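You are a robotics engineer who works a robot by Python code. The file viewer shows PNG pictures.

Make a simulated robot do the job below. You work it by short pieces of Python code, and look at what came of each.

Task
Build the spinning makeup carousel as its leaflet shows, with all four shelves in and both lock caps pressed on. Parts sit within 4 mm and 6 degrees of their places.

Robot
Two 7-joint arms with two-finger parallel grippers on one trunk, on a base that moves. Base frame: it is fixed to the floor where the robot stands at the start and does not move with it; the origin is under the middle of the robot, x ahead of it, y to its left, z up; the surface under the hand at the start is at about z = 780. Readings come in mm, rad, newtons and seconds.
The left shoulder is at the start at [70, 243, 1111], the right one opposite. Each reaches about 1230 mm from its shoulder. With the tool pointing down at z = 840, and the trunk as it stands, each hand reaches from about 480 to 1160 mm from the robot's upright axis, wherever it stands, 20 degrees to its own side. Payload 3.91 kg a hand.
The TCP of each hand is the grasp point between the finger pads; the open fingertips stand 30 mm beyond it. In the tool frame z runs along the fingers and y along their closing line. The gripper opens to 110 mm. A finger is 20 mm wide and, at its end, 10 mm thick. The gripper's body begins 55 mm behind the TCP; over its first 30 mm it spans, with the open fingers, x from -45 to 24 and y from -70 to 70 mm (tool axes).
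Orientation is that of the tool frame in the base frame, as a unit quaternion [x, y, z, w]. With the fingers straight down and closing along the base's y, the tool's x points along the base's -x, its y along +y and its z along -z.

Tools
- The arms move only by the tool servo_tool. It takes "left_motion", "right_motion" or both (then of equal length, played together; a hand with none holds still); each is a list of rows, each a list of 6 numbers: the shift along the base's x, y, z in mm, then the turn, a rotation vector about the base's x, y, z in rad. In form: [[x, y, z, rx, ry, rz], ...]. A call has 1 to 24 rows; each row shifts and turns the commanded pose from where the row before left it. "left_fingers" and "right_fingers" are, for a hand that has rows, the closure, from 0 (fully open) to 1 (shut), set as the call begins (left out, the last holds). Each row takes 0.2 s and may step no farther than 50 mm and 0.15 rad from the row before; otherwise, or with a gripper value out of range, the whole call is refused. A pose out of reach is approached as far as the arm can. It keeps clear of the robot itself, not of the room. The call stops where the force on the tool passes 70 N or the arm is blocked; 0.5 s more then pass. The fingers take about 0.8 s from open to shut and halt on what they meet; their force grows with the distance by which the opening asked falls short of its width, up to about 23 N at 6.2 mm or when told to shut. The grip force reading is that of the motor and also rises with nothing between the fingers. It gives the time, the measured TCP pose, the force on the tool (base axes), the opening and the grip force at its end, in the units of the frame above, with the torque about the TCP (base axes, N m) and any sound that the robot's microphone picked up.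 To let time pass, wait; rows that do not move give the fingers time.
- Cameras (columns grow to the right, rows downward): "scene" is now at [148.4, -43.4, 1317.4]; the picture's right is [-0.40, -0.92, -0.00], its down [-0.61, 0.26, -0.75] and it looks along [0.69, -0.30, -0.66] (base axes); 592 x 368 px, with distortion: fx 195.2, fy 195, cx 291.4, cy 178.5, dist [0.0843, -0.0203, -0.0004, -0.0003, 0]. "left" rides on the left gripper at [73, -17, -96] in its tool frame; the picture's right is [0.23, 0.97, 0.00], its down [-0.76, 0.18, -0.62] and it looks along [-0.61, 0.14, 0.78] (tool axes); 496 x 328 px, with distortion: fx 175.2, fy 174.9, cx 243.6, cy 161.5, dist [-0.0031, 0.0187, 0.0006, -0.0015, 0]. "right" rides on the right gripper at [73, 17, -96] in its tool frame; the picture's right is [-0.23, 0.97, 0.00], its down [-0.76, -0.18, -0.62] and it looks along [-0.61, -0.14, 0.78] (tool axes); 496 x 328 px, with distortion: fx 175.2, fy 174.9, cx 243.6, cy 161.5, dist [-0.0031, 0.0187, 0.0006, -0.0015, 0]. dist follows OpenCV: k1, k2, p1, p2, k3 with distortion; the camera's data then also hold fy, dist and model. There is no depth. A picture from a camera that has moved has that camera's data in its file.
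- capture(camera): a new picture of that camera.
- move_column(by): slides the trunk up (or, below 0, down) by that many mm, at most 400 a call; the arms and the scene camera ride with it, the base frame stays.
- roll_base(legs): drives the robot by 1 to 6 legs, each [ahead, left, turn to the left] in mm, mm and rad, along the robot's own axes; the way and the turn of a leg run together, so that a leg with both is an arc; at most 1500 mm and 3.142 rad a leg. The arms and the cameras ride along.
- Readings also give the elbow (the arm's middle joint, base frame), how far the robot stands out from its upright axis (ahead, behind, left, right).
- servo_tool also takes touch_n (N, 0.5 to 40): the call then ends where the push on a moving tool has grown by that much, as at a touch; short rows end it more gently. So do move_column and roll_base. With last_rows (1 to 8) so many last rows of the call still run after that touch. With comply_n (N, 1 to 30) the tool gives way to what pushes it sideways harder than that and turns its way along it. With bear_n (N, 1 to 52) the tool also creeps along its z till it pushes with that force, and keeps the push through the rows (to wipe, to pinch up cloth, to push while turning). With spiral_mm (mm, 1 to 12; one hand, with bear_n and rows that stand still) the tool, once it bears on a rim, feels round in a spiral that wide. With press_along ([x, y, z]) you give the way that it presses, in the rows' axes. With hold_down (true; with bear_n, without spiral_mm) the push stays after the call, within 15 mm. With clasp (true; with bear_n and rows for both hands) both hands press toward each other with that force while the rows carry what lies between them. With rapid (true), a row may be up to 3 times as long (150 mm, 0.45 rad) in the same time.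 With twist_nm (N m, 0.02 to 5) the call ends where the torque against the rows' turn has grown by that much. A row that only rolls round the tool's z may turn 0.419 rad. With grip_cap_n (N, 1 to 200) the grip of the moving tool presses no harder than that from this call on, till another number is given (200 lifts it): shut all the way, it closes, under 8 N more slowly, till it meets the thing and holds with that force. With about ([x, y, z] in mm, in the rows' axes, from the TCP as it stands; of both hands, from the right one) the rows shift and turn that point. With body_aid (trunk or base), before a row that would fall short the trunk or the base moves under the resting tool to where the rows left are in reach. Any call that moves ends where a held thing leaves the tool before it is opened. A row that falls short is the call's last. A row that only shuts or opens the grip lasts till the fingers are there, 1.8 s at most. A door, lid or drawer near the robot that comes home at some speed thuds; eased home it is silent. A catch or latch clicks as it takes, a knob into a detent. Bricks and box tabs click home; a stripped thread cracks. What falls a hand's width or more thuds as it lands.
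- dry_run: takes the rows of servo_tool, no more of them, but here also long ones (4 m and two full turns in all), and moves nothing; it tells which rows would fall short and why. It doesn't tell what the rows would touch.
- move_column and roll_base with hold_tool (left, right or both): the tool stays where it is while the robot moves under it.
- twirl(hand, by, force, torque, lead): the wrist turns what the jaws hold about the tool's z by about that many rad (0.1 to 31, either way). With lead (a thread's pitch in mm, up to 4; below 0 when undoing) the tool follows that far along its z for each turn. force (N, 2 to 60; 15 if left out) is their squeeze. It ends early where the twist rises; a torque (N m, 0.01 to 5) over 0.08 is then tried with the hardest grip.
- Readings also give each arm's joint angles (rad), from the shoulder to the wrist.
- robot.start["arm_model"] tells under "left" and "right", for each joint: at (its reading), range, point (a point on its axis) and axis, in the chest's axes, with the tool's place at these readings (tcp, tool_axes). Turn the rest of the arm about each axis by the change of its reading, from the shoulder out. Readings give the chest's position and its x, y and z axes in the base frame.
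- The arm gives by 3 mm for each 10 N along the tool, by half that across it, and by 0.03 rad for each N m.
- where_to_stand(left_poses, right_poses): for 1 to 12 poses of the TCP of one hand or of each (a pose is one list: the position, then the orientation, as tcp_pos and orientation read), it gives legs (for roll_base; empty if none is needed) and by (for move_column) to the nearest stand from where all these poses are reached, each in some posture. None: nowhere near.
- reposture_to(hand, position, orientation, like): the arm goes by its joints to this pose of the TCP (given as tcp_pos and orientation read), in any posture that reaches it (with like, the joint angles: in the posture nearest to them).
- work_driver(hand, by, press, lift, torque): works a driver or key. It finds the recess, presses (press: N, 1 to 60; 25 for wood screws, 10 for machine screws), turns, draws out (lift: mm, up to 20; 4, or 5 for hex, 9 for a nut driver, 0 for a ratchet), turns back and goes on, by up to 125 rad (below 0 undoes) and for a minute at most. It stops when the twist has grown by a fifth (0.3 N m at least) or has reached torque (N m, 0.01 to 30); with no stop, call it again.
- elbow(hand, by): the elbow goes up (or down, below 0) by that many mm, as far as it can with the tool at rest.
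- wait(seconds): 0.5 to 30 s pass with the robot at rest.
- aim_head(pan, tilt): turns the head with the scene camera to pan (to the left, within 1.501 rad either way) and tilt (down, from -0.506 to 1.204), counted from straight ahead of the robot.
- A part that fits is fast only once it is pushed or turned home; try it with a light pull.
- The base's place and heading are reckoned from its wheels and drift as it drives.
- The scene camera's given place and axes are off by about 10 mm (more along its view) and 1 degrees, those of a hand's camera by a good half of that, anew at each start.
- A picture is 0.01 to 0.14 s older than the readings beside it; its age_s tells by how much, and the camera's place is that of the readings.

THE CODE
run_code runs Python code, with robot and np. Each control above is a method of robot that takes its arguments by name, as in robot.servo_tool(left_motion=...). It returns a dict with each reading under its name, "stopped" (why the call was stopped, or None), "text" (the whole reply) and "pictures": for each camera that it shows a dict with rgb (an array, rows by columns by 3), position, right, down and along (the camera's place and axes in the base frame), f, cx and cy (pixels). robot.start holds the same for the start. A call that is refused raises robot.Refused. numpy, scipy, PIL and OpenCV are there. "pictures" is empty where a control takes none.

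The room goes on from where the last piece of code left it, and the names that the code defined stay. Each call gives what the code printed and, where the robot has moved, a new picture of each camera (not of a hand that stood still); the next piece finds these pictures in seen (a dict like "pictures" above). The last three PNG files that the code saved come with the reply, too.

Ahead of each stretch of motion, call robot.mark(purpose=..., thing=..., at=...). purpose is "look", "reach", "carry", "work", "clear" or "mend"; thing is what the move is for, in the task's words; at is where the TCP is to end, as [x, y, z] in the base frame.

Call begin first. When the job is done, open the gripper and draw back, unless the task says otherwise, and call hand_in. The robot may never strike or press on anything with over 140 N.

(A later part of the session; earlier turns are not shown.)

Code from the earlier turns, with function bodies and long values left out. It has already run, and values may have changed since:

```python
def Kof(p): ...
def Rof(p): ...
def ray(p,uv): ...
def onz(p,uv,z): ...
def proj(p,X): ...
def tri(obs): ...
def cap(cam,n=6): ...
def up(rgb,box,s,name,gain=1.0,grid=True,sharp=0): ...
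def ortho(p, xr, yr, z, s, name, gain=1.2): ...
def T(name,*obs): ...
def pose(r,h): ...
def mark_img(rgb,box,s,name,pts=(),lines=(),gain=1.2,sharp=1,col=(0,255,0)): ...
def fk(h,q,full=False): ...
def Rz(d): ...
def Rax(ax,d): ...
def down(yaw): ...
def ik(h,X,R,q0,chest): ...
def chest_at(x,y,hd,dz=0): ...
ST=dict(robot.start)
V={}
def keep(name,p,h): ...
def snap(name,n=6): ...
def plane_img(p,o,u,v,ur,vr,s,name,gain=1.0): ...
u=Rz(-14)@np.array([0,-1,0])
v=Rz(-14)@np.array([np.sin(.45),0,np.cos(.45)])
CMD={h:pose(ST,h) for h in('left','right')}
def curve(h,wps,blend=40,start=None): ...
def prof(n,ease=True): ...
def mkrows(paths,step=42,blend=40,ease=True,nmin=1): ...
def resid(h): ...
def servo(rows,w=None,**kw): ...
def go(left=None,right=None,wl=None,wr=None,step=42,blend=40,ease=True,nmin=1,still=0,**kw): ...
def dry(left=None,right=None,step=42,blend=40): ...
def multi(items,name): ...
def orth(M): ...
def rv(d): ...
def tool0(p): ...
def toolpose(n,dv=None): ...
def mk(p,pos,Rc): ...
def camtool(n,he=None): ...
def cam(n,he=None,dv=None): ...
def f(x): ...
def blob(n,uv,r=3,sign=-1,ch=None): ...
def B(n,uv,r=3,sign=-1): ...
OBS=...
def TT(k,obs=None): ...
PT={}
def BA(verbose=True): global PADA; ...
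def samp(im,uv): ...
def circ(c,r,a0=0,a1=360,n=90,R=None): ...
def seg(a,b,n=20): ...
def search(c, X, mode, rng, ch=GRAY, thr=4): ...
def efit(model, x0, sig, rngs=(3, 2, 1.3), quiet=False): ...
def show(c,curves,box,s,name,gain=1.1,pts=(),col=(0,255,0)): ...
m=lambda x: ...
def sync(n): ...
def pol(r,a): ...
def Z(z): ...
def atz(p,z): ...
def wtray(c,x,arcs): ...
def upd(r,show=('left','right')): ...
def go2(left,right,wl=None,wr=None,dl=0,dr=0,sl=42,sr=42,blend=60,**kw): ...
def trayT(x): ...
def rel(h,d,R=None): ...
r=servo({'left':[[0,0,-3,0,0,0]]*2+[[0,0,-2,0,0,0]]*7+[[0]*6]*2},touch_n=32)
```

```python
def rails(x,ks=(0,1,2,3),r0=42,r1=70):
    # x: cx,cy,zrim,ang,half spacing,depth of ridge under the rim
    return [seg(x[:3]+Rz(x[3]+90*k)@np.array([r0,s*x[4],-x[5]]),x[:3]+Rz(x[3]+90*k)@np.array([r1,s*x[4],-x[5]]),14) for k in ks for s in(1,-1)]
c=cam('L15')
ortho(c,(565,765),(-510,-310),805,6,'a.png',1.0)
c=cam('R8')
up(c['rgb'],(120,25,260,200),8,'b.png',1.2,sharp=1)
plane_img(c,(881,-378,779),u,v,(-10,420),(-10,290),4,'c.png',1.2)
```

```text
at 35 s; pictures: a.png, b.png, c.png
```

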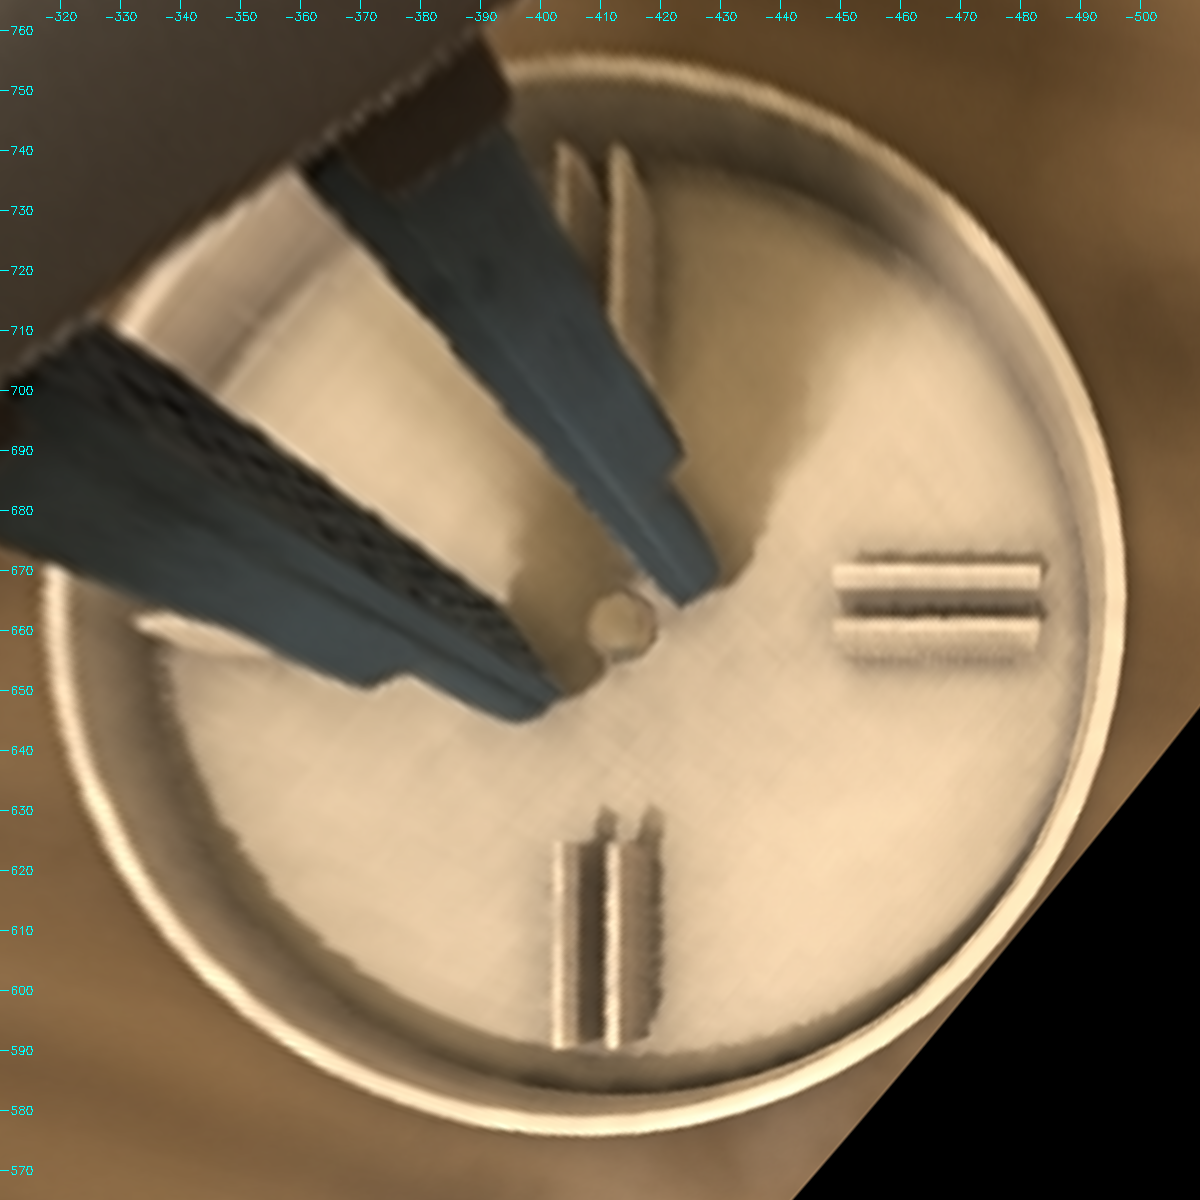

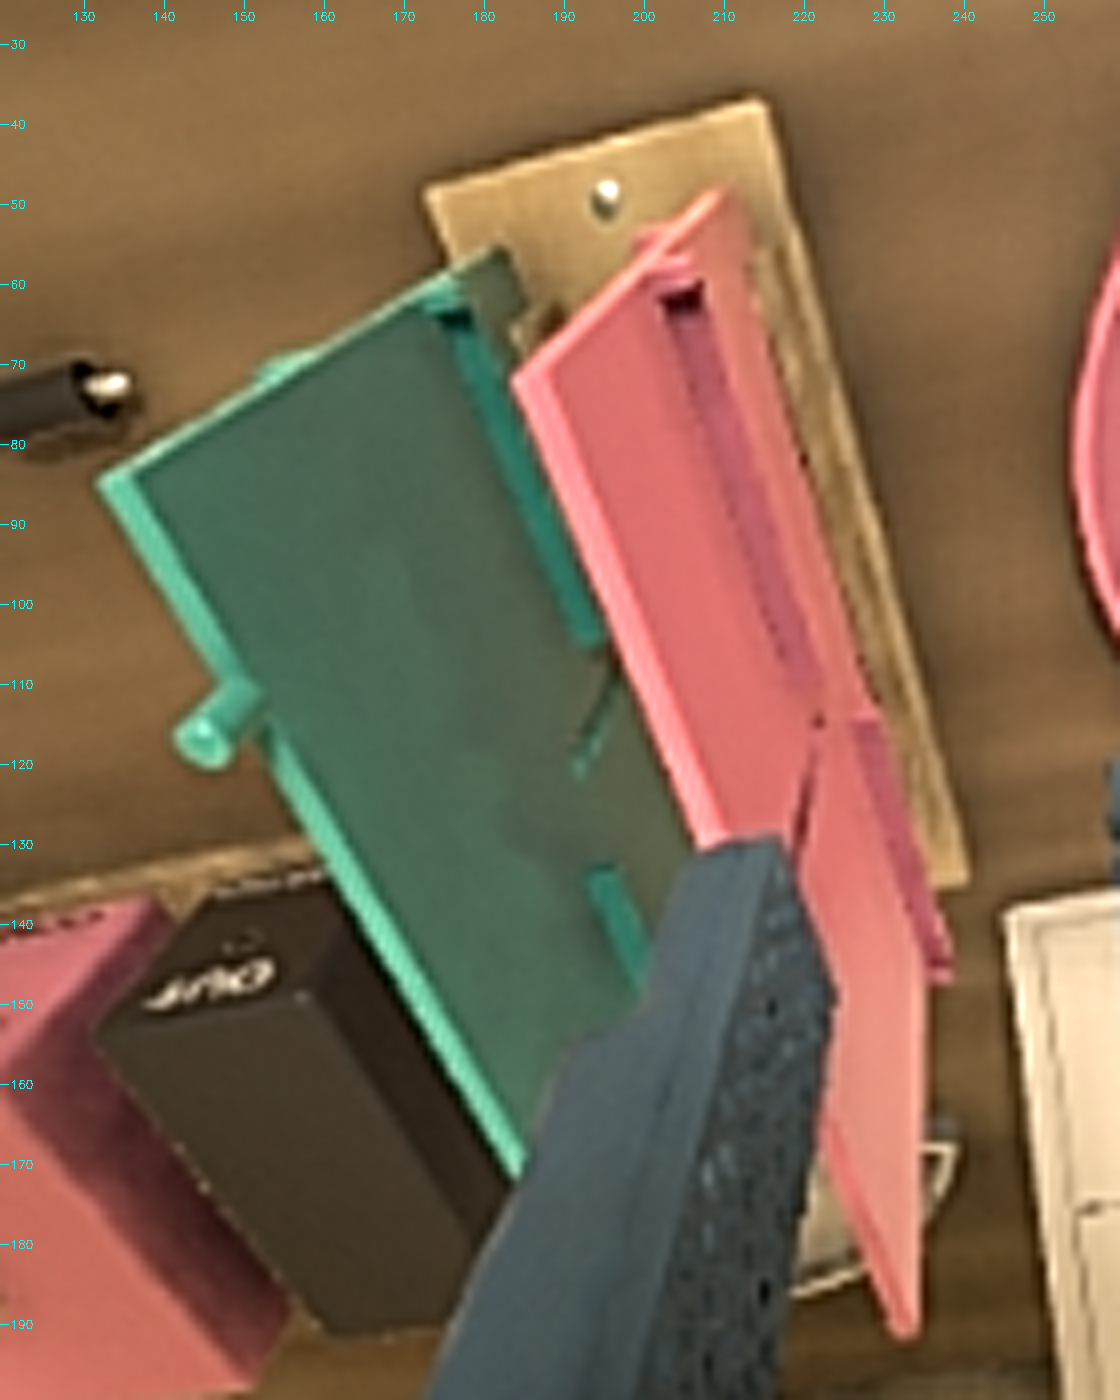

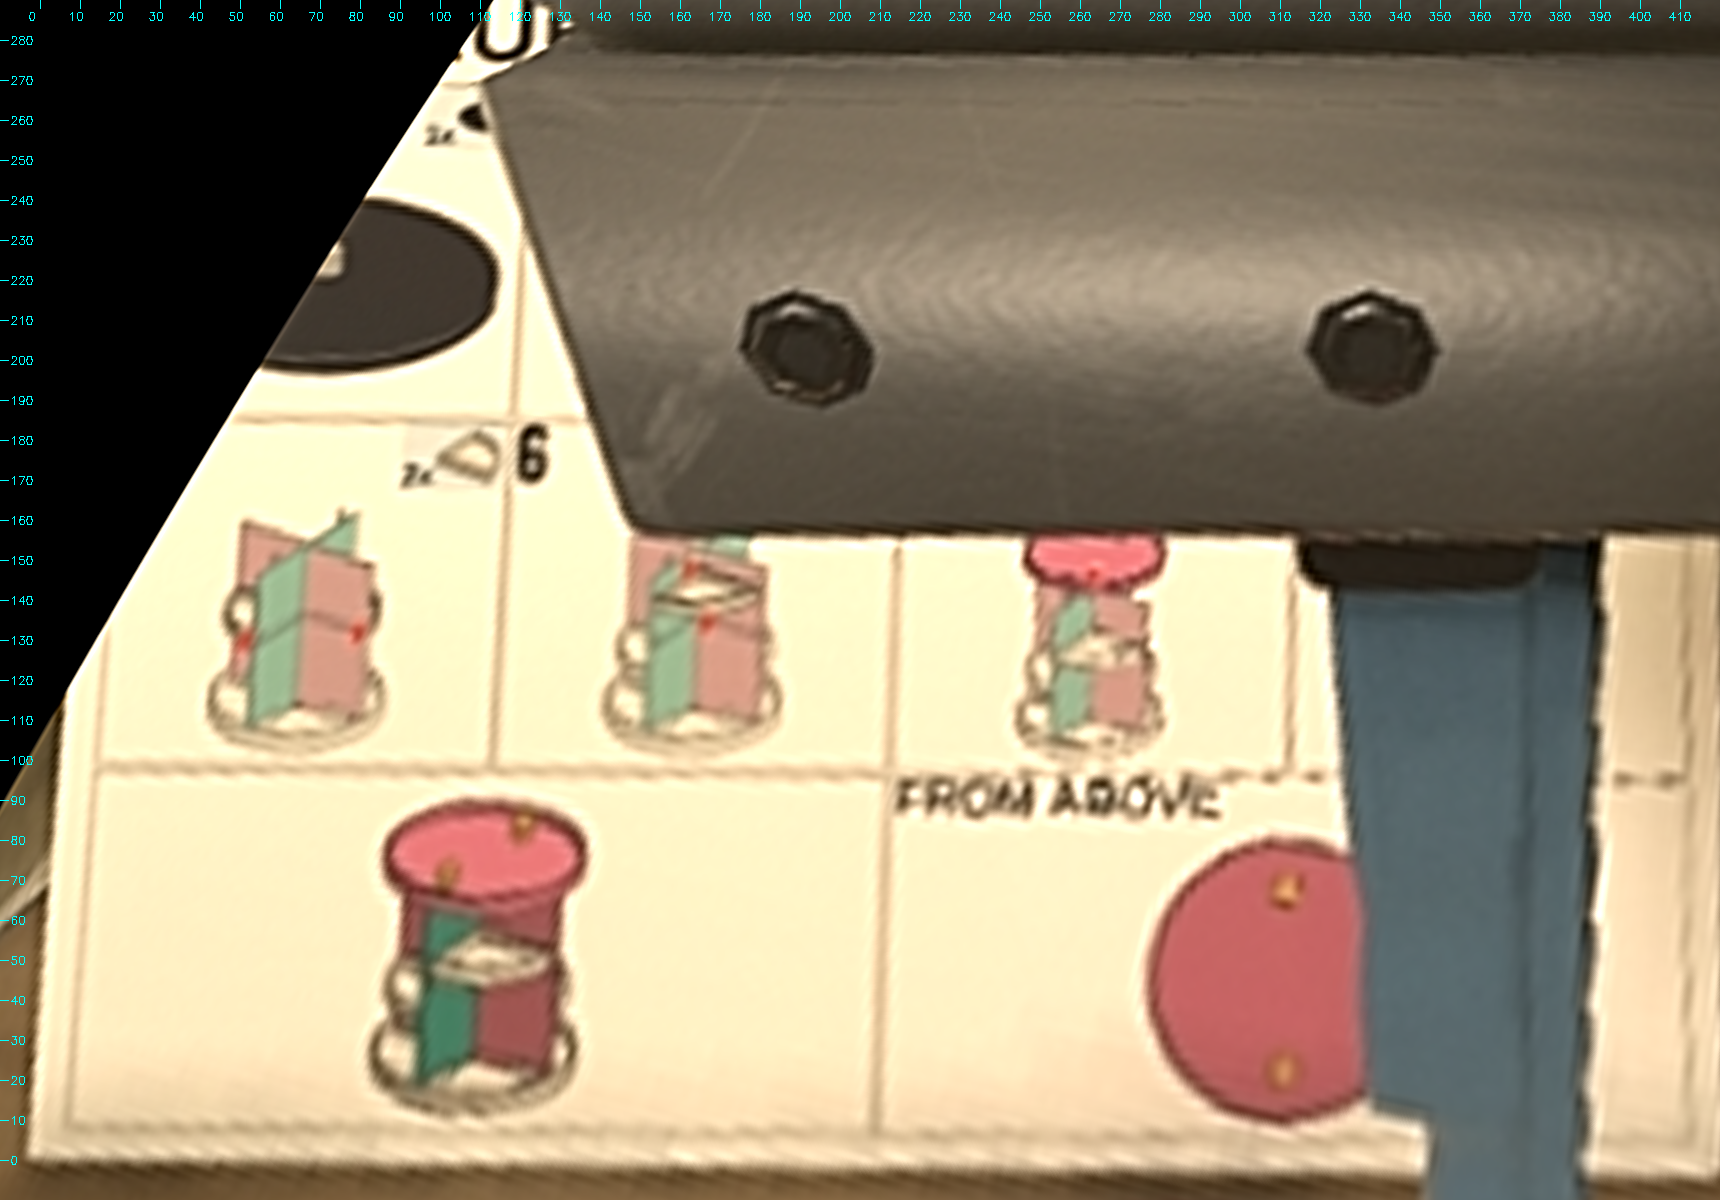

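```python
OBS['pinkNT'].append(('R8',(186,71.3)))
OBS['pinkFT']=[('R8',(232.6,191.5)),('R1',(330,181)),('S0',(392.2,111.5))]
OBS['pinkNB']=[('R8',(209,48.3)),('R1',(319.5,39.3)),('R0',(220.5,93.5))]
OBS['grNT']=[('R8',(133.8,83.8)),('R1',(333,56))]
OBS['grNB']=[('R8',(181.5,55.3)),('R1',(290,38.5)),('R0',(195.3,93.2)),('R2',(430,69.7))]
OBS['peg1']=[('R8',(144.8,117.3)),('R1',(328.7,90.3))]
OBS['peg2']=[('R1',(303,171.7)),('S6',(378.6,122.8))]
OBS['grFT']=[('R1',(296,180)),('S6',(374.3,123.3))]
OBS['rackL'].append(('R8',(215,36.7))); OBS['rackR'].append(('R8',(172.5,48.3)))
for k in('pholeL','pholeR'):
    OBS[k].append(B('R8',proj(cam('R8'),PT[k])[0],4)); OBS[k].append(B('S6',proj(cam('S6'),PT[k])[0],2))
OBS['pholeL'].append(B('R7',proj(cam('R7'),PT['pholeL'])[0],7))
OBS['power'].append(B('R8',proj(cam('R8'),PT['power'])[0],4))
for k in('air','in','out'): OBS[k].append(B('R6',proj(cam('R6'),PT[k])[0],6)) if proj(cam('R6'),PT[k])[0][1]<190 else None
OBS['rollG'].append(B('L7',(283.7,76.5),9,1)) if np.linalg.norm(proj(cam('L7'),PT['rollG'])[0]-(283.7,76.5))<8 else None
BA()
```

```text
{'right': array([-6.99,  1.66,  7.68,  0.33, -0.11,  0.12]), 'left': array([ 4.36,  1.13,  0.23,  0.59,  0.03, -0.23]), 'scene': array([ 2.97,  3.7 , -2.47, -0.16, -0.64,  0.4 ])} sd [0.56 0.46 0.47 0.15 0.24 0.12 0.73 0.81 0.59 0.25 0.3  0.2  4.22 6.31 4.51 0.42 0.32 0.19] odo [0.98 1.59 0.03]
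L0 [ 1.24  1.8   0.34 -0.06 -0.03  0.02]
L1 [-0.3   0.38 -0.22  0.03  0.01  0.05]
L2 [ 0.33 -0.54 -0.11  0.    0.02 -0.03]
R0 [ 1.24  2.04  0.64 -0.03 -0.02  0.05]
R1 [ 0.15 -0.36 -0.25 -0.04 -0.06  0.  ]
R2 [0.15 0.39 0.03 0.01 0.   0.04]
R7 [-0.36  0.04 -0.18  0.01  0.01 -0.01]
R8 [-0.11 -0.04 -0.14  0.08  0.05 -0.07]
S0 [ 0.92  1.69 -0.05  0.01  0.01  0.02]
S1 [ 0.12 -0.03  0.05 -0.02 -0.02  0.02]
S6 [-0.09 -0.02 -0.02  0.    0.01 -0.01]
whole [ 755.04 -422.69  783.15] [('R0', [0.1, -0.0]), ('L2', [-0.1, 0.0]), ('S0', [0.1, 0.2])]
pholeR [ 688.34 -684.44  781.35] [('R0', [0.2, 0.1]), ('S0', [-0.1, -0.1]), ('R8', [-0.2, -0.0]), ('S6', [0.1, 0.1])]
pholeL [ 716.93 -577.42  780.4 ] [('R0', [0.1, 0.0]), ('S0', [0.2, 0.2]), ('R1', [0.1, 0.0]), ('R8', [-0.1, 0.2]), ('S6', [-0.0, -0.0]), ('R7', [-0.0, -0.1])]
rackscrew [ 574.68 -778.77  785.29] [('R0', [-0.1, 0.1]), ('R1', [0.2, -0.0]), ('R2', [-0.1, -0.0])]
air [  631.   -1088.17   830.41] [('R0', [-0.1, 0.1]), ('R1', [0.2, -0.1]), ('R2', [-0.1, 0.1])]
power [  647.76 -1027.18   830.19] [('R0', [-0.1, 0.4]), ('R1', [-0.1, 0.2]), ('R8', [0.0, -1.6])]
in [  613.01 -1165.59   827.11] [('R0', [0.1, -0.0]), ('R1', [-0.2, 0.1]), ('R2', [0.1, -0.1])]
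out [  600.67 -1211.1    828.04] [('R0', [0.0, 0.0]), ('R1', [-0.0, -0.0])]
pivot [  459.35 -1064.2    795.11] [('R0', [-0.0, -0.2]), ('R2', [0.0, 0.1]), ('S0', [-0.0, 0.1]), ('S1', [-0.0, -0.1])]
leafBL [ 881.18 -378.44  777.89] [('S0', [-0.0, -0.1]), ('L0', [-0.2, 0.1]), ('L1', [0.3, 0.3]), ('L2', [0.1, -0.3])]
leafgrid [ 922.77 -398.68  864.11] [('L0', [-0.1, 0.1]), ('L1', [0.1, 0.1]), ('L2', [0.1, -0.1])]
leafgrid2 [ 881.46 -388.45  786.85] [('L0', [0.1, -0.1]), ('L1', [0.0, -0.0]), ('L2', [-0.1, 0.1])]
rollG [ 823.98 -246.56  842.64] [('L0', [0.1, 0.0]), ('L1', [-0.1, -0.1]), ('L2', [-0.0, 0.1])]
rollP [ 761.03 -229.97  842.92] [('L0', [0.0, 0.0]), ('L1', [0.0, -0.1]), ('L2', [-0.1, 0.1])]
rollK [ 842.55 -174.95  843.71] [('L0', [0.0, 0.1]), ('L1', [-0.0, -0.1])]
rollK2 [ 779.82 -158.45  843.14] [('L1', [-0.1, -0.0]), ('L0', [0.1, -0.1]), ('L2', [-0.0, 0.1])]
pinkNT [ 587.84 -749.73  964.98] [('R0', [0.1, -0.0]), ('R1', [0.0, 0.0]), ('S0', [-0.2, -0.0]), ('R8', [-0.1, 0.0])]
rackL [ 576.49 -739.98  780.61] [('R0', [0.0, -0.1]), ('R1', [0.0, 0.1]), ('R8', [-0.0, -0.0])]
rackR [ 557.53 -814.3   779.85] [('R0', [0.0, -0.1]), ('R1', [-0.3, 0.1]), ('R2', [0.1, -0.3]), ('R8', [0.1, 0.2])]
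pinkFT [ 747.2  -791.34  964.96] [('R8', [0.2, 0.3]), ('R1', [-0.1, -0.5]), ('S0', [0.1, -0.3])]
pinkNB [ 584.92 -755.91  786.81] [('R8', [0.3, -0.5]), ('R1', [-0.1, 0.1]), ('R0', [-0.5, 0.3])]
grNT [ 574.66 -800.13  964.46] [('R8', [0.1, 0.3]), ('R1', [0.0, -0.3])]
grNB [ 572.05 -805.07  786.21] [('R8', [-0.1, -0.2]), ('R1', [0.0, 0.2]), ('R0', [0.1, -0.2]), ('R2', [0.0, 0.1])]
peg1 [ 601.49 -806.83  977.68] [('R8', [-0.0, -0.1]), ('R1', [0.0, 0.1])]
peg2 [ 708.03 -833.86  976.56] [('R1', [0.0, 0.1]), ('S6', [0.1, 0.3])]
grFT [ 736.22 -841.87  963.05] [('R1', [-0.0, -0.1]), ('S6', [-0.1, -0.3])]
at 35 s; pictures: none, as the robot has not moved
```

```python
PP=np.array([666.1,-776.0,0]); RP=down(-14.6)
CMD['right']=((toolpose('R8')[0]+CMD['right'][0])/2,CMD['right'][1])
Lp=[((664.5,-408.5,885),None),((731,-278,885),down(-45))]
dry(left=Lp,right=[(atz(PP,1035),RP),(atz(PP,952),None),(atz(PP,1030),None),((640,-600,1040),down(40)),((665,-409,1010),down(90)),((665,-409,960),None)])
robot.mark(purpose='reach',thing='pink panel (the left hand draws back from the tray)',at=atz(PP,952).tolist())
r=go2(Lp,[(atz(PP,1040),RP),(atz(PP,1008),None)],sl=40,sr=20,blend=25)
snap('R17');snap('L17');snap('S17')
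c=cam('R17'); show(c,[seg(PT['pinkNT'],PT['pinkFT']),seg(PT['grNT'],PT['grFT'])],(130,0,330,220),6,'a.png',1.2)
up(V['L17']['rgb'],(0,20,250,240),6,'b.png',1.1,sharp=1)
```

```text
every row is in reach
rows 15
t 38.2 left [ 729.8 -277.7  885.4] ypr [-45.18  -0.02   0.26] F [-0.3, 0.0, -0.6] M [0.01, -0.01, 0.02] w 22.4 g 0.0 q [ 1.54  0.39 -1.59  1.86 -1.62  1.55 -2.46]
t 38.2 right [ 664.5 -777.5 1008. ] ypr [-14.48   0.     0.  ] F [0.5, 0.4, -0.3] M [-0.02, 0.0, -0.01] w 30.6 g 0.0 q [ 1.21  1.46 -1.    1.97  1.61 -1.78  0.75]
   resid left [-1.2  0.3  0.4] [ 0.17 -0.19 -0.18]
   resid right [-1.6 -1.5  0. ] [-0.    0.    0.12]
R17 cam in tool [ 70.33  17.99 -94.9 ]
L17 cam in tool [ 71.9  -17.48 -95.1 ]
at 38 s; pictures: scene, right, left, a.png, b.png
```

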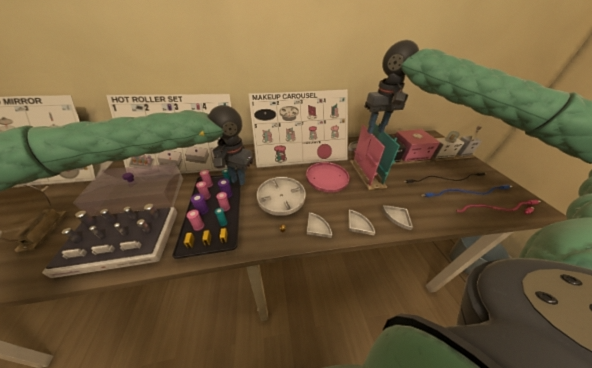

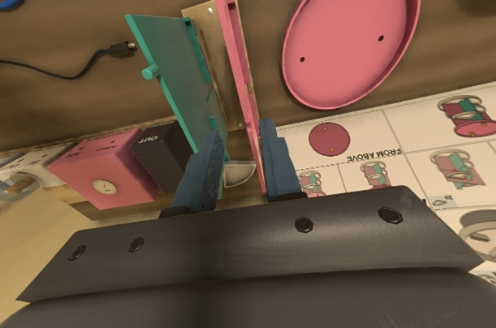

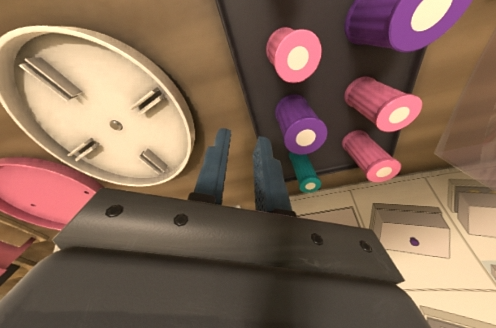

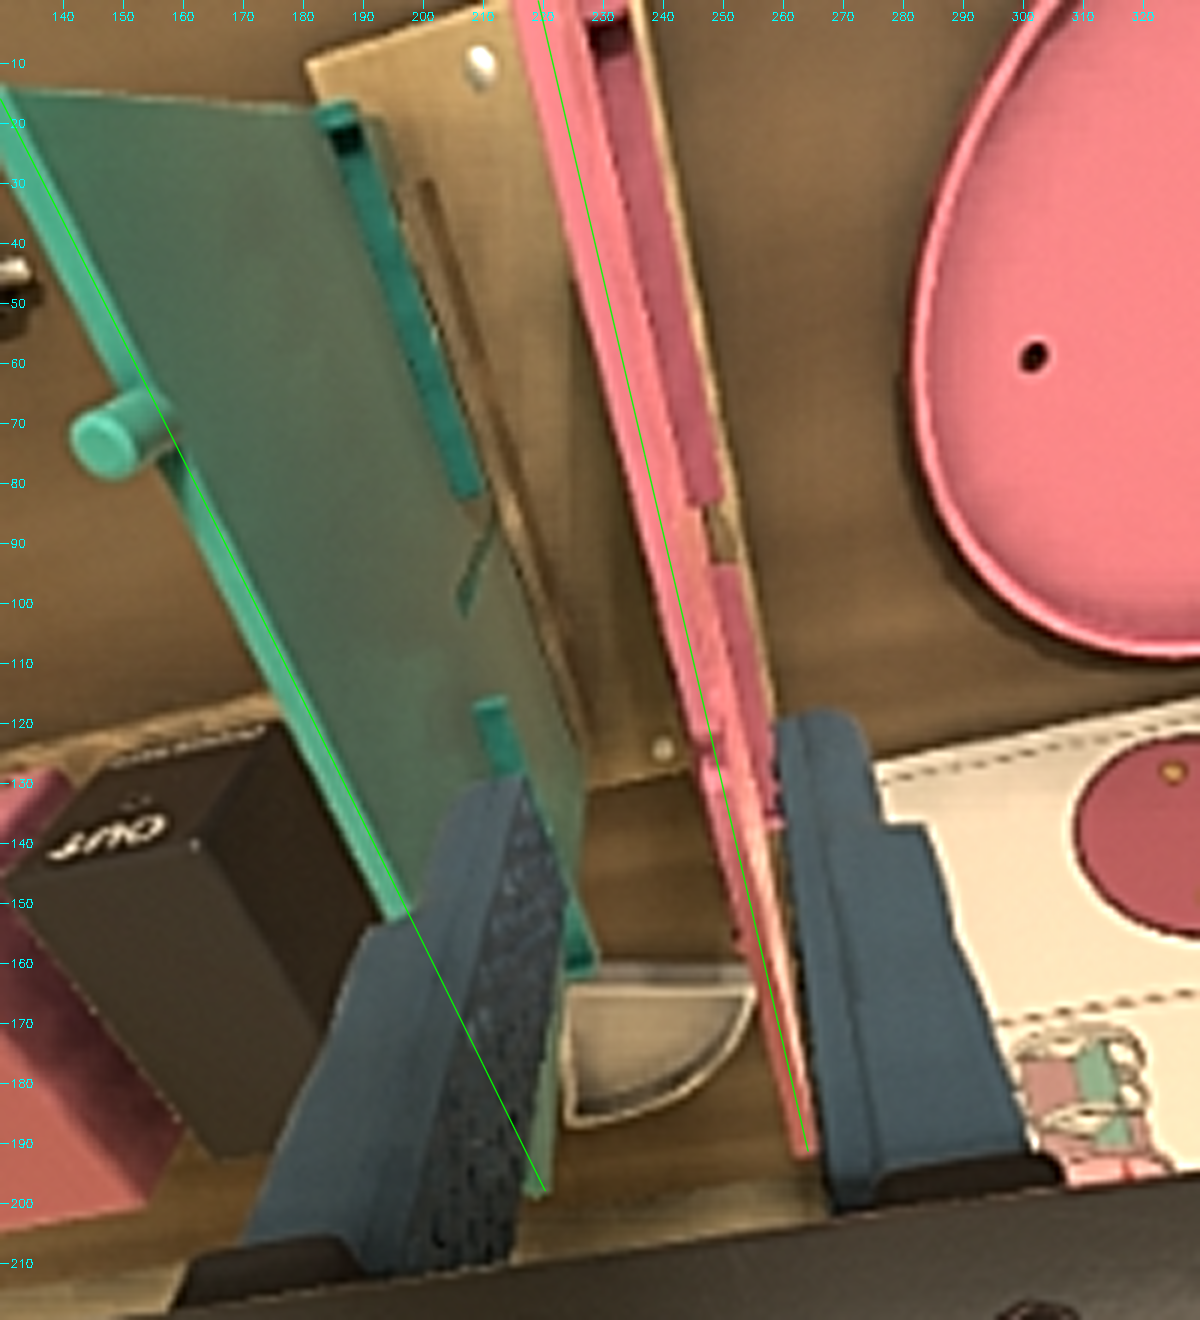

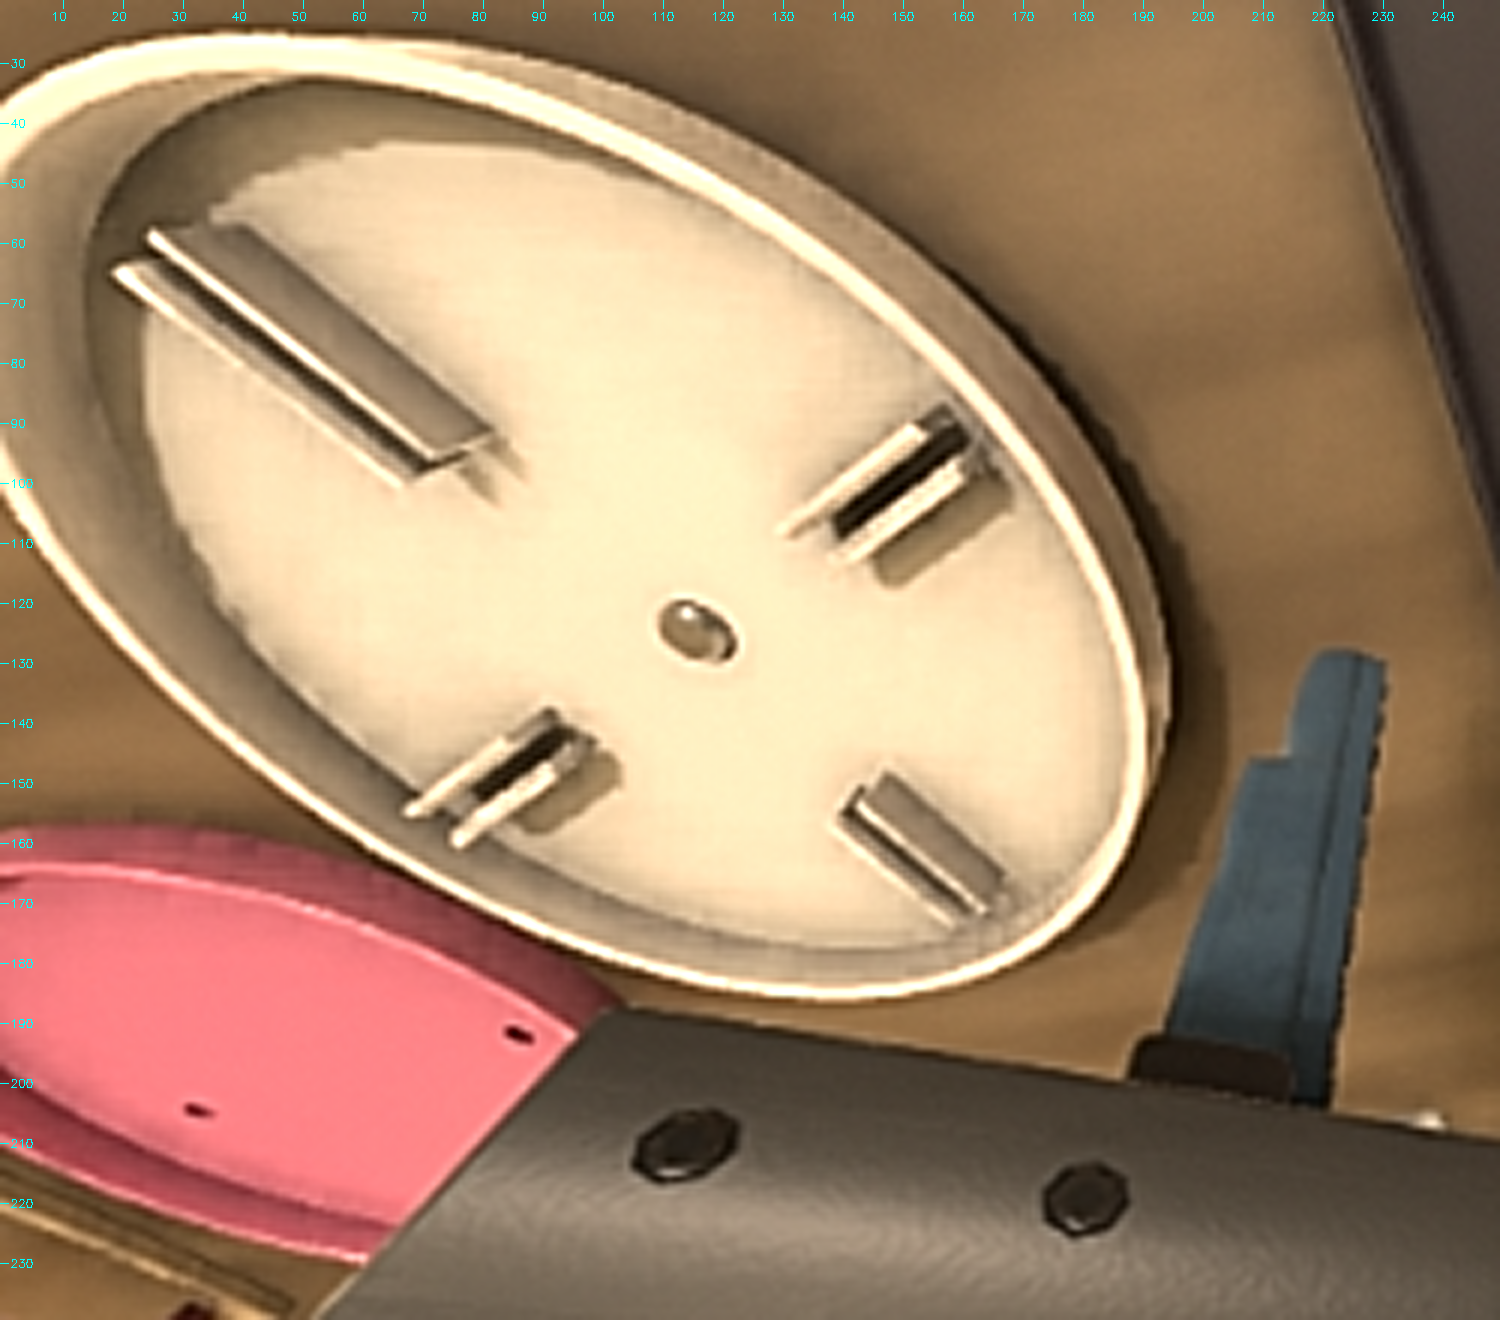

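```python
c=cam('R17'); sl=onz(c,(247.5,124.3),965)[0]; print(sl,toolpose('R17')[0])
sync('R17')
g=atz(sl+RP@np.array([0,-5.6,0]),953); print(g)
r=go(right=[(g,RP)],step=22)
r=servo({'right':[[0]*6]},{'right':0})
snap('R18')
if 2<ST['right_gripper_width']<7:
    robot.mark(purpose='carry',thing='pink panel',at=[665,-409,964])
    r=go(right=[(g+Z(12),None)],step=5,touch_n=12)
    snap('R19')
```

```text
[ 666.   -770.95  965.  ] [ 665.89 -777.3  1007.41]
[ 664.59 -776.37  953.  ]
t 39.5 right [ 663.2 -775.5  953.9] ypr [-14.48   0.     0.  ] F [-0.1, 0.7, -0.4] M [-0.04, 0.03, 0.0] w 30.6 g 0.0 q [ 1.14  1.48 -1.03  1.98  1.58 -1.68  0.74]
   resid right [-1.39  0.87  0.9 ] [-0.   -0.    0.12]
{'left_mean force': [-0.2, -0.13, 0.18], 'right_mean force': [0.26, 0.13, 0.05]}
t 40.2 right [ 662.6 -776.4  952.9] ypr [-14.48  -0.33   0.16] F [-1.1, 0.3, 0.3] M [0.03, 0.01, -0.01] w 3.8 g 23.0 q [ 1.14  1.49 -1.03  1.99  1.57 -1.67  0.74]
   resid right [-1.99 -0.03 -0.1 ] [ 0.07 -0.36  0.12]
R18 cam in tool [ 72.06  18.7  -97.16]
t 41.5 right [ 662.9 -777.   966.1] ypr [-14.48  -0.34   0.04] F [0.2, -0.1, -1.4] M [-0.02, -0.02, 0.0] w 3.9 g 22.6 q [ 1.15  1.48 -1.02  1.99  1.58 -1.7   0.75]
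   resid right [-1.69 -0.63  1.1 ] [-0.04 -0.34  0.12]
R19 cam in tool [ 72.76  18.84 -94.82]
at 42 s; pictures: scene, right
```

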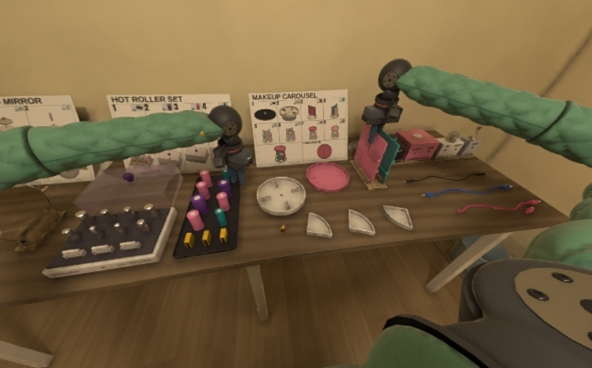

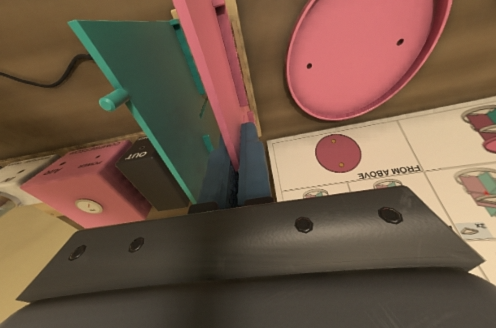

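```python
def traymodel(c,x,arcs,ks): return [(c,circ(x[:3],86.1,a,b,40),'r') for a,b in arcs]+[(c,s,'r') for s in rails(x,ks)]
c15,c17=cam('L15'),cam('L17')
x15=efit(lambda x:traymodel(c15,x,[(-90,5),(95,180)],(2,3)),[665,-408,809,0,4.4,4],[4,4,3,3,.5,3],rngs=(2.5,1.5,1.2))
x17=efit(lambda x:traymodel(c17,x,[(-150,60)],(0,1,2,3)),[665,-408,809,0,4.4,4],[4,4,3,3,.5,3],rngs=(2.5,1.5,1.2))
CT=np.array([665.0,-408.8,0]); RT=down(90+x17[3])
sync('R19'); p=CMD['right'][0]
path=[(atz(p,1022),RP),((655,-690,1022),down(-8)),((650,-500,1022),down(78)),(atz(CT,1015),RT),(atz(CT,987),None)]
dry(right=path,blend=30)
r=go(right=path,blend=30,step=40)
snap('R20');snap('L20');snap('S20')
up(V['L20']['rgb'],(0,20,250,240),6,'b.png',1.1,sharp=1)
up(V['R20']['rgb'],(130,0,330,220),6,'a.png',1.1,sharp=1)
up(V['S20']['rgb'],(220,70,340,230),8,'c.png',1.6,sharp=1)
```

```text
fit [ 663.57 -410.14  809.03   -0.23    4.35   -1.24] sd [0.05 0.05 0.05 0.04 0.03 0.14] n 136 of 136 mad 0.09
fit [ 664.39 -409.28  809.13   -0.05    3.67    8.15] sd [0.06 0.26 0.18 0.06 0.06 0.21] n 122 of 152 mad 0.18
every row is in reach
t 46.6 right [ 664.6 -407.1  986.8] ypr [89.76 -0.16 -0.16] F [-0.3, 0.0, -1.9] M [-0.01, 0.03, 0.0] w 3.9 g 22.6 q [ 1.44  0.95 -1.26  2.2   1.62 -1.77 -0.32]
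   resid right [-0.4  1.7 -0.2] [ 0.16 -0.16 -0.19]
R20 cam in tool [ 72.7   15.72 -95.65]
L20 cam in tool [ 71.9  -17.48 -95.1 ]
at 47 s; pictures: scene, right, b.png, a.png, c.png
```

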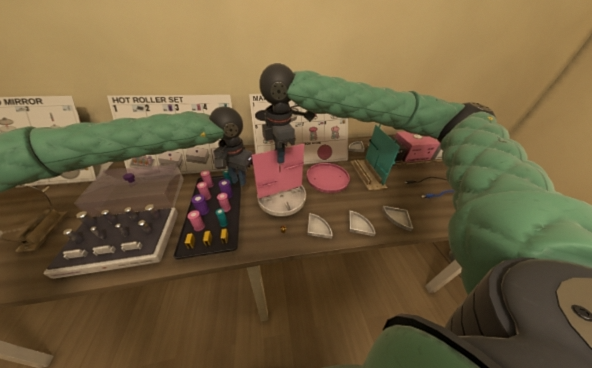

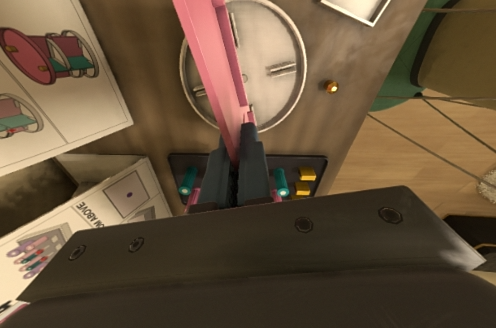

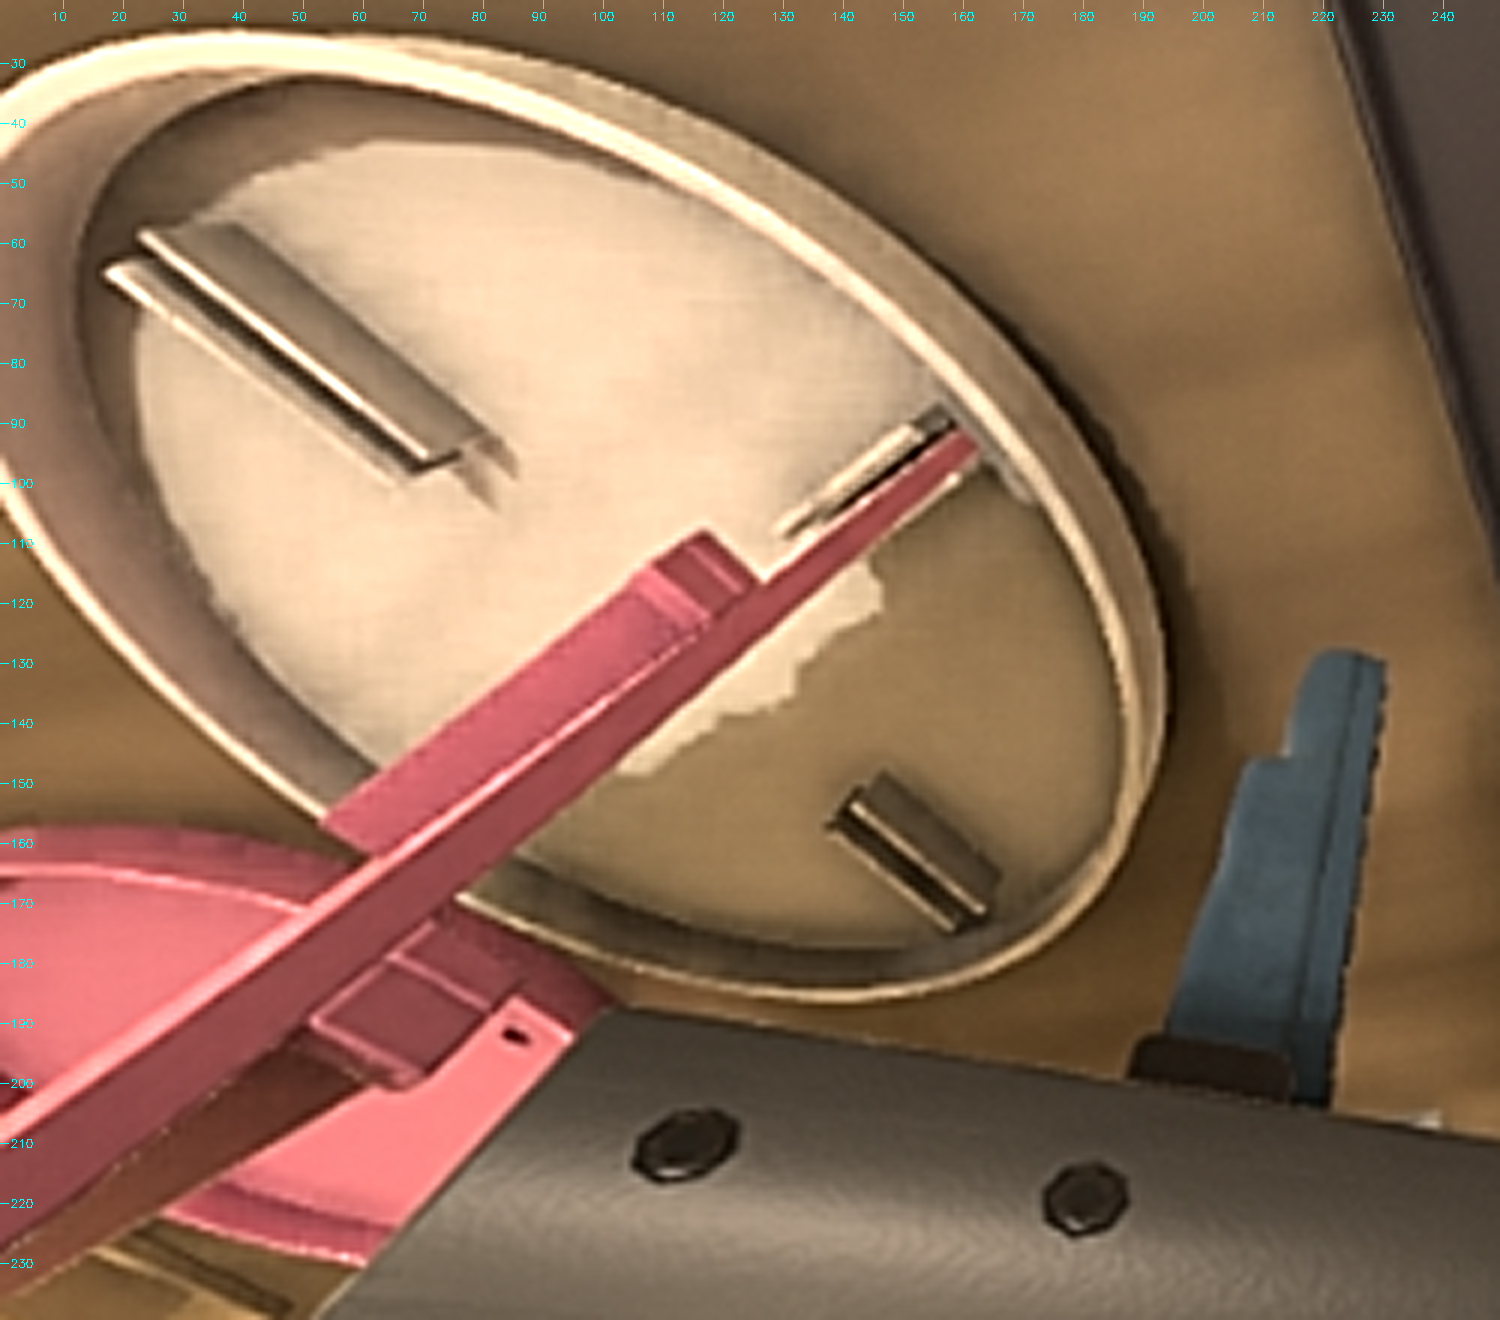

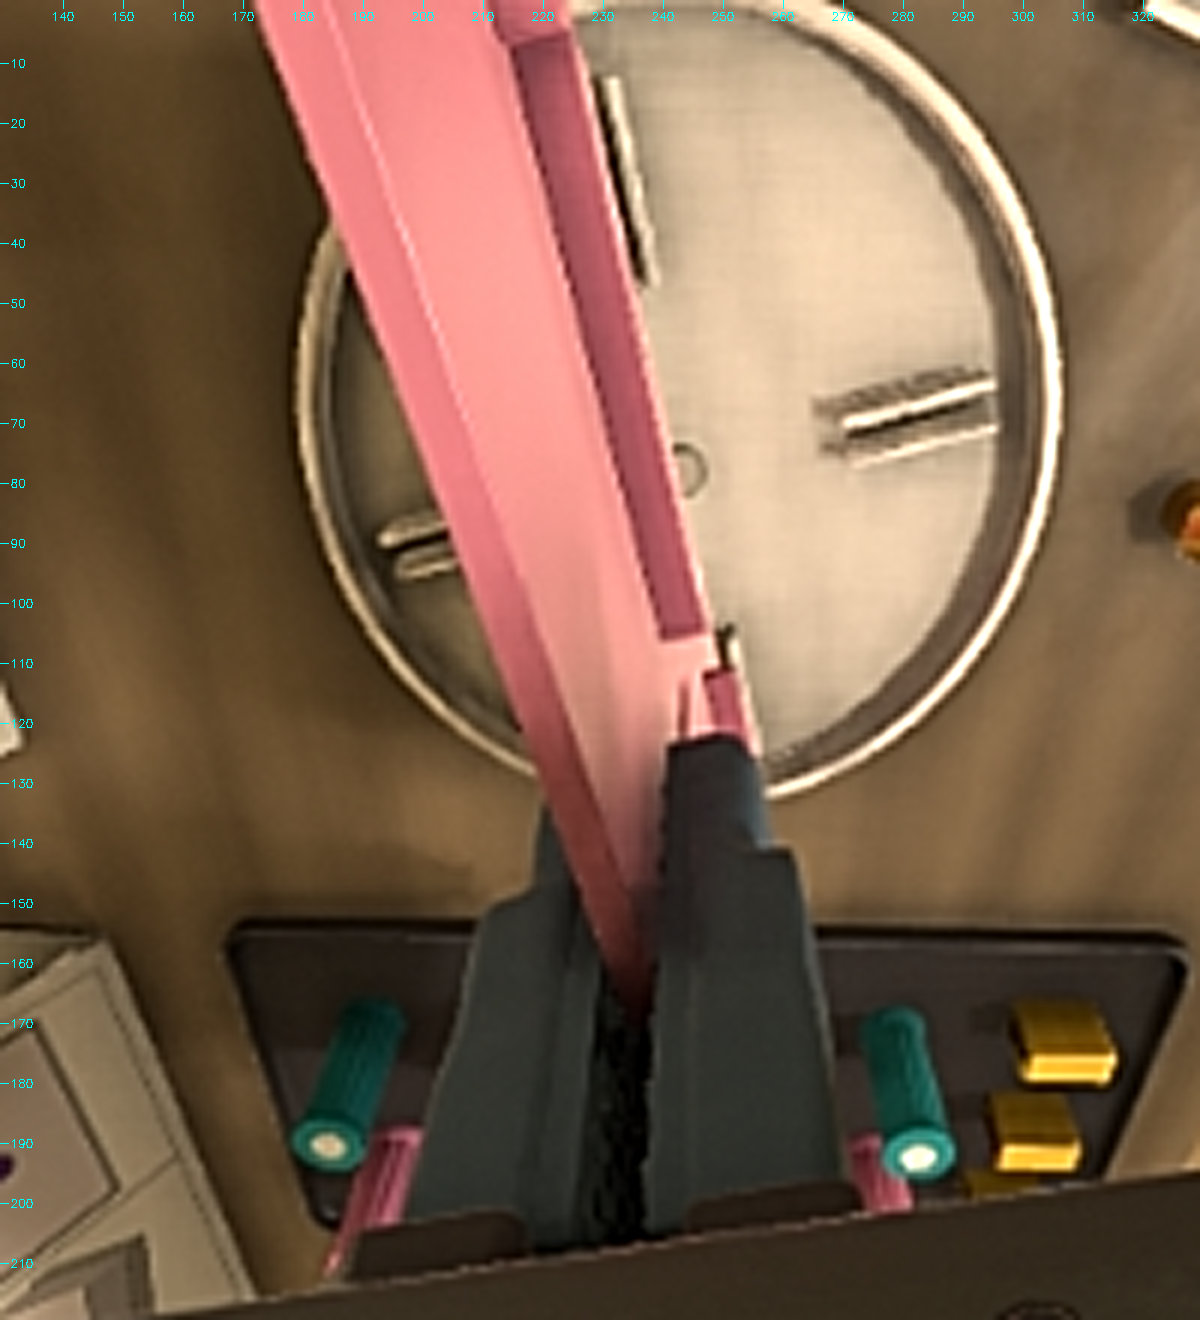

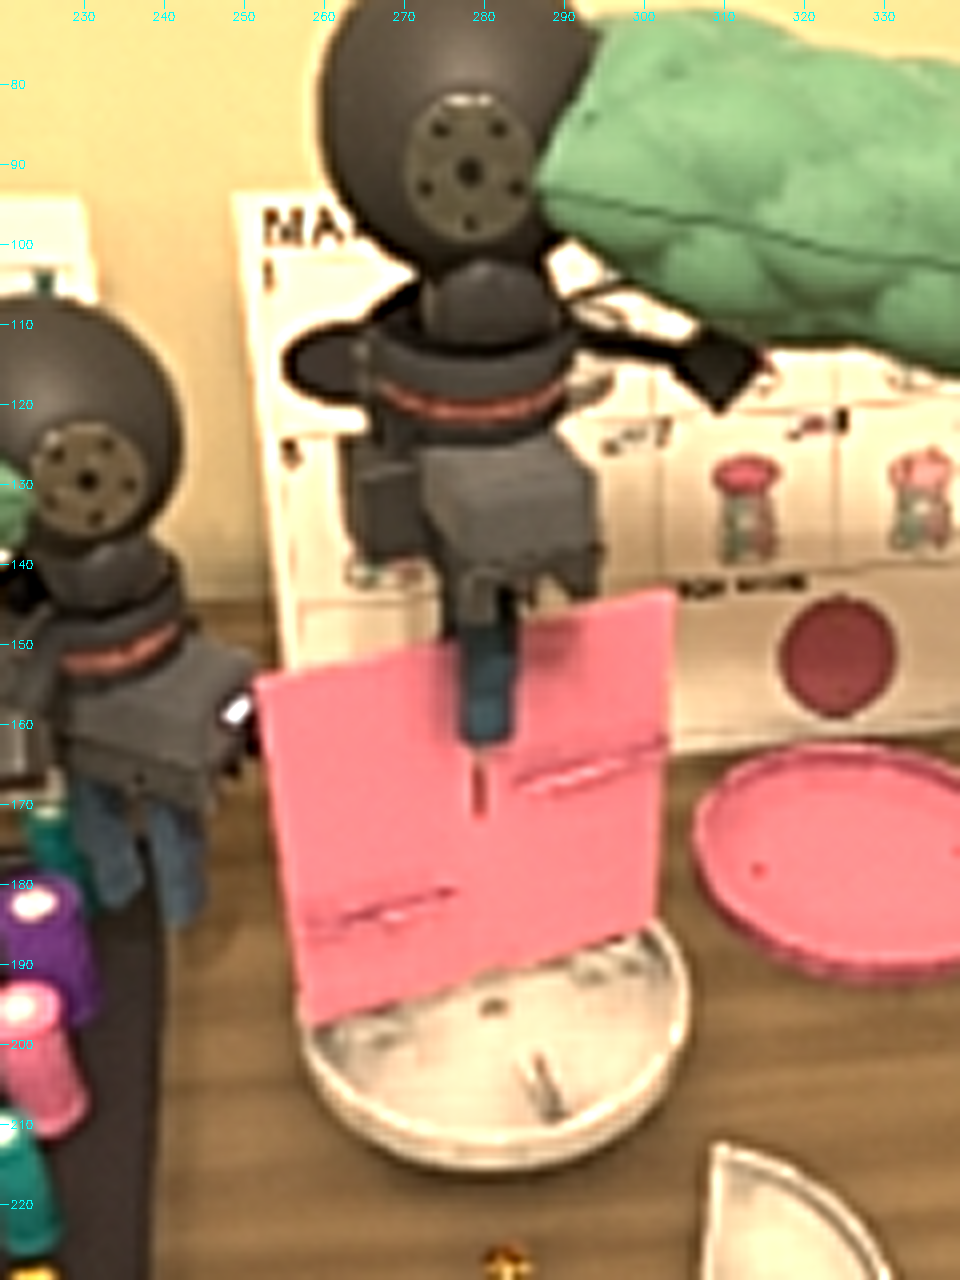

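```python
def traymodel(c,x,arcs,ks,r0=45,r1=68): return [(c,circ(x[:3],86.1,a,b,50),'r') for a,b in arcs]+[(c,s,'r') for s in rails(x,ks,r0,r1)]
cl,cr=cam('L20'),cam('R20')
xl=efit(lambda x:traymodel(cl,x,[(-150,80)],(0,2)),[664.4,-409.3,809,0,4.4,-1],[4,4,3,3,.3,1],rngs=(2.5,1.5,1.2))
x17=efit(lambda x:traymodel(c17,x,[(-150,80)],(0,1,2,3)),[664.4,-409.3,809,0,4.4,-1],[4,4,3,3,.3,1],rngs=(2.5,1.5,1.2))
xr=efit(lambda x:traymodel(cr,x,[(110,240),(-45,60)],(2,)),[664.4,-409.3,809,0,4.4,-1],[4,4,3,3,.3,.5],rngs=(3,1.5,1.2))
t,R=toolpose('R20'); print('tray in right tool',R.T@(xr[:3]-t),'panel bottom centre',t+R@np.array([0,0,168]))
for z in(817,819,821): print(z,onz(cl,[(159,90.7),(162.5,94.3)],z)-xl[:3])
show(cl,[circ(xl[:3],86.1)]+rails(xl,(0,1,2,3),40,75),(110,70,190,130),14,'a.png',1.0)
show(cr,[circ(xr[:3],86.1)]+rails(xr,(0,1,2,3),40,75)+[seg(t+R@np.array([82,s,168]),t+R@np.array([-82,s,168])) for s in(2,-2)],(170,0,320,140),8,'b.png',1.2)
```

```text
fit [ 665.26 -410.72  808.42   -0.45    4.79    0.68] sd [0.15 0.27 0.19 0.06 0.06 0.13] n 101 of 106 mad 0.08
fit [ 664.77 -410.09  808.63   -0.48    4.56    0.33] sd [0.05 0.18 0.15 0.05 0.04 0.12] n 157 of 162 mad 0.16
fit [ 664.56 -409.59  809.56   -0.23    4.36   -1.14] sd [0.05 0.08 0.14 0.17 0.08 0.52] n 121 of 128 mad 0.09
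tray in right tool [  3.23   1.29 177.07] panel bottom centre [ 665.84 -406.4   818.65]
817 [[-0.5  85.3   8.58]
 [ 3.34 85.52  8.58]]
819 [[-0.51 86.41 10.58]
 [ 3.29 86.63 10.58]]
821 [[-0.51 87.52 12.58]
 [ 3.24 87.74 12.58]]
at 47 s; pictures: a.png, b.png
```

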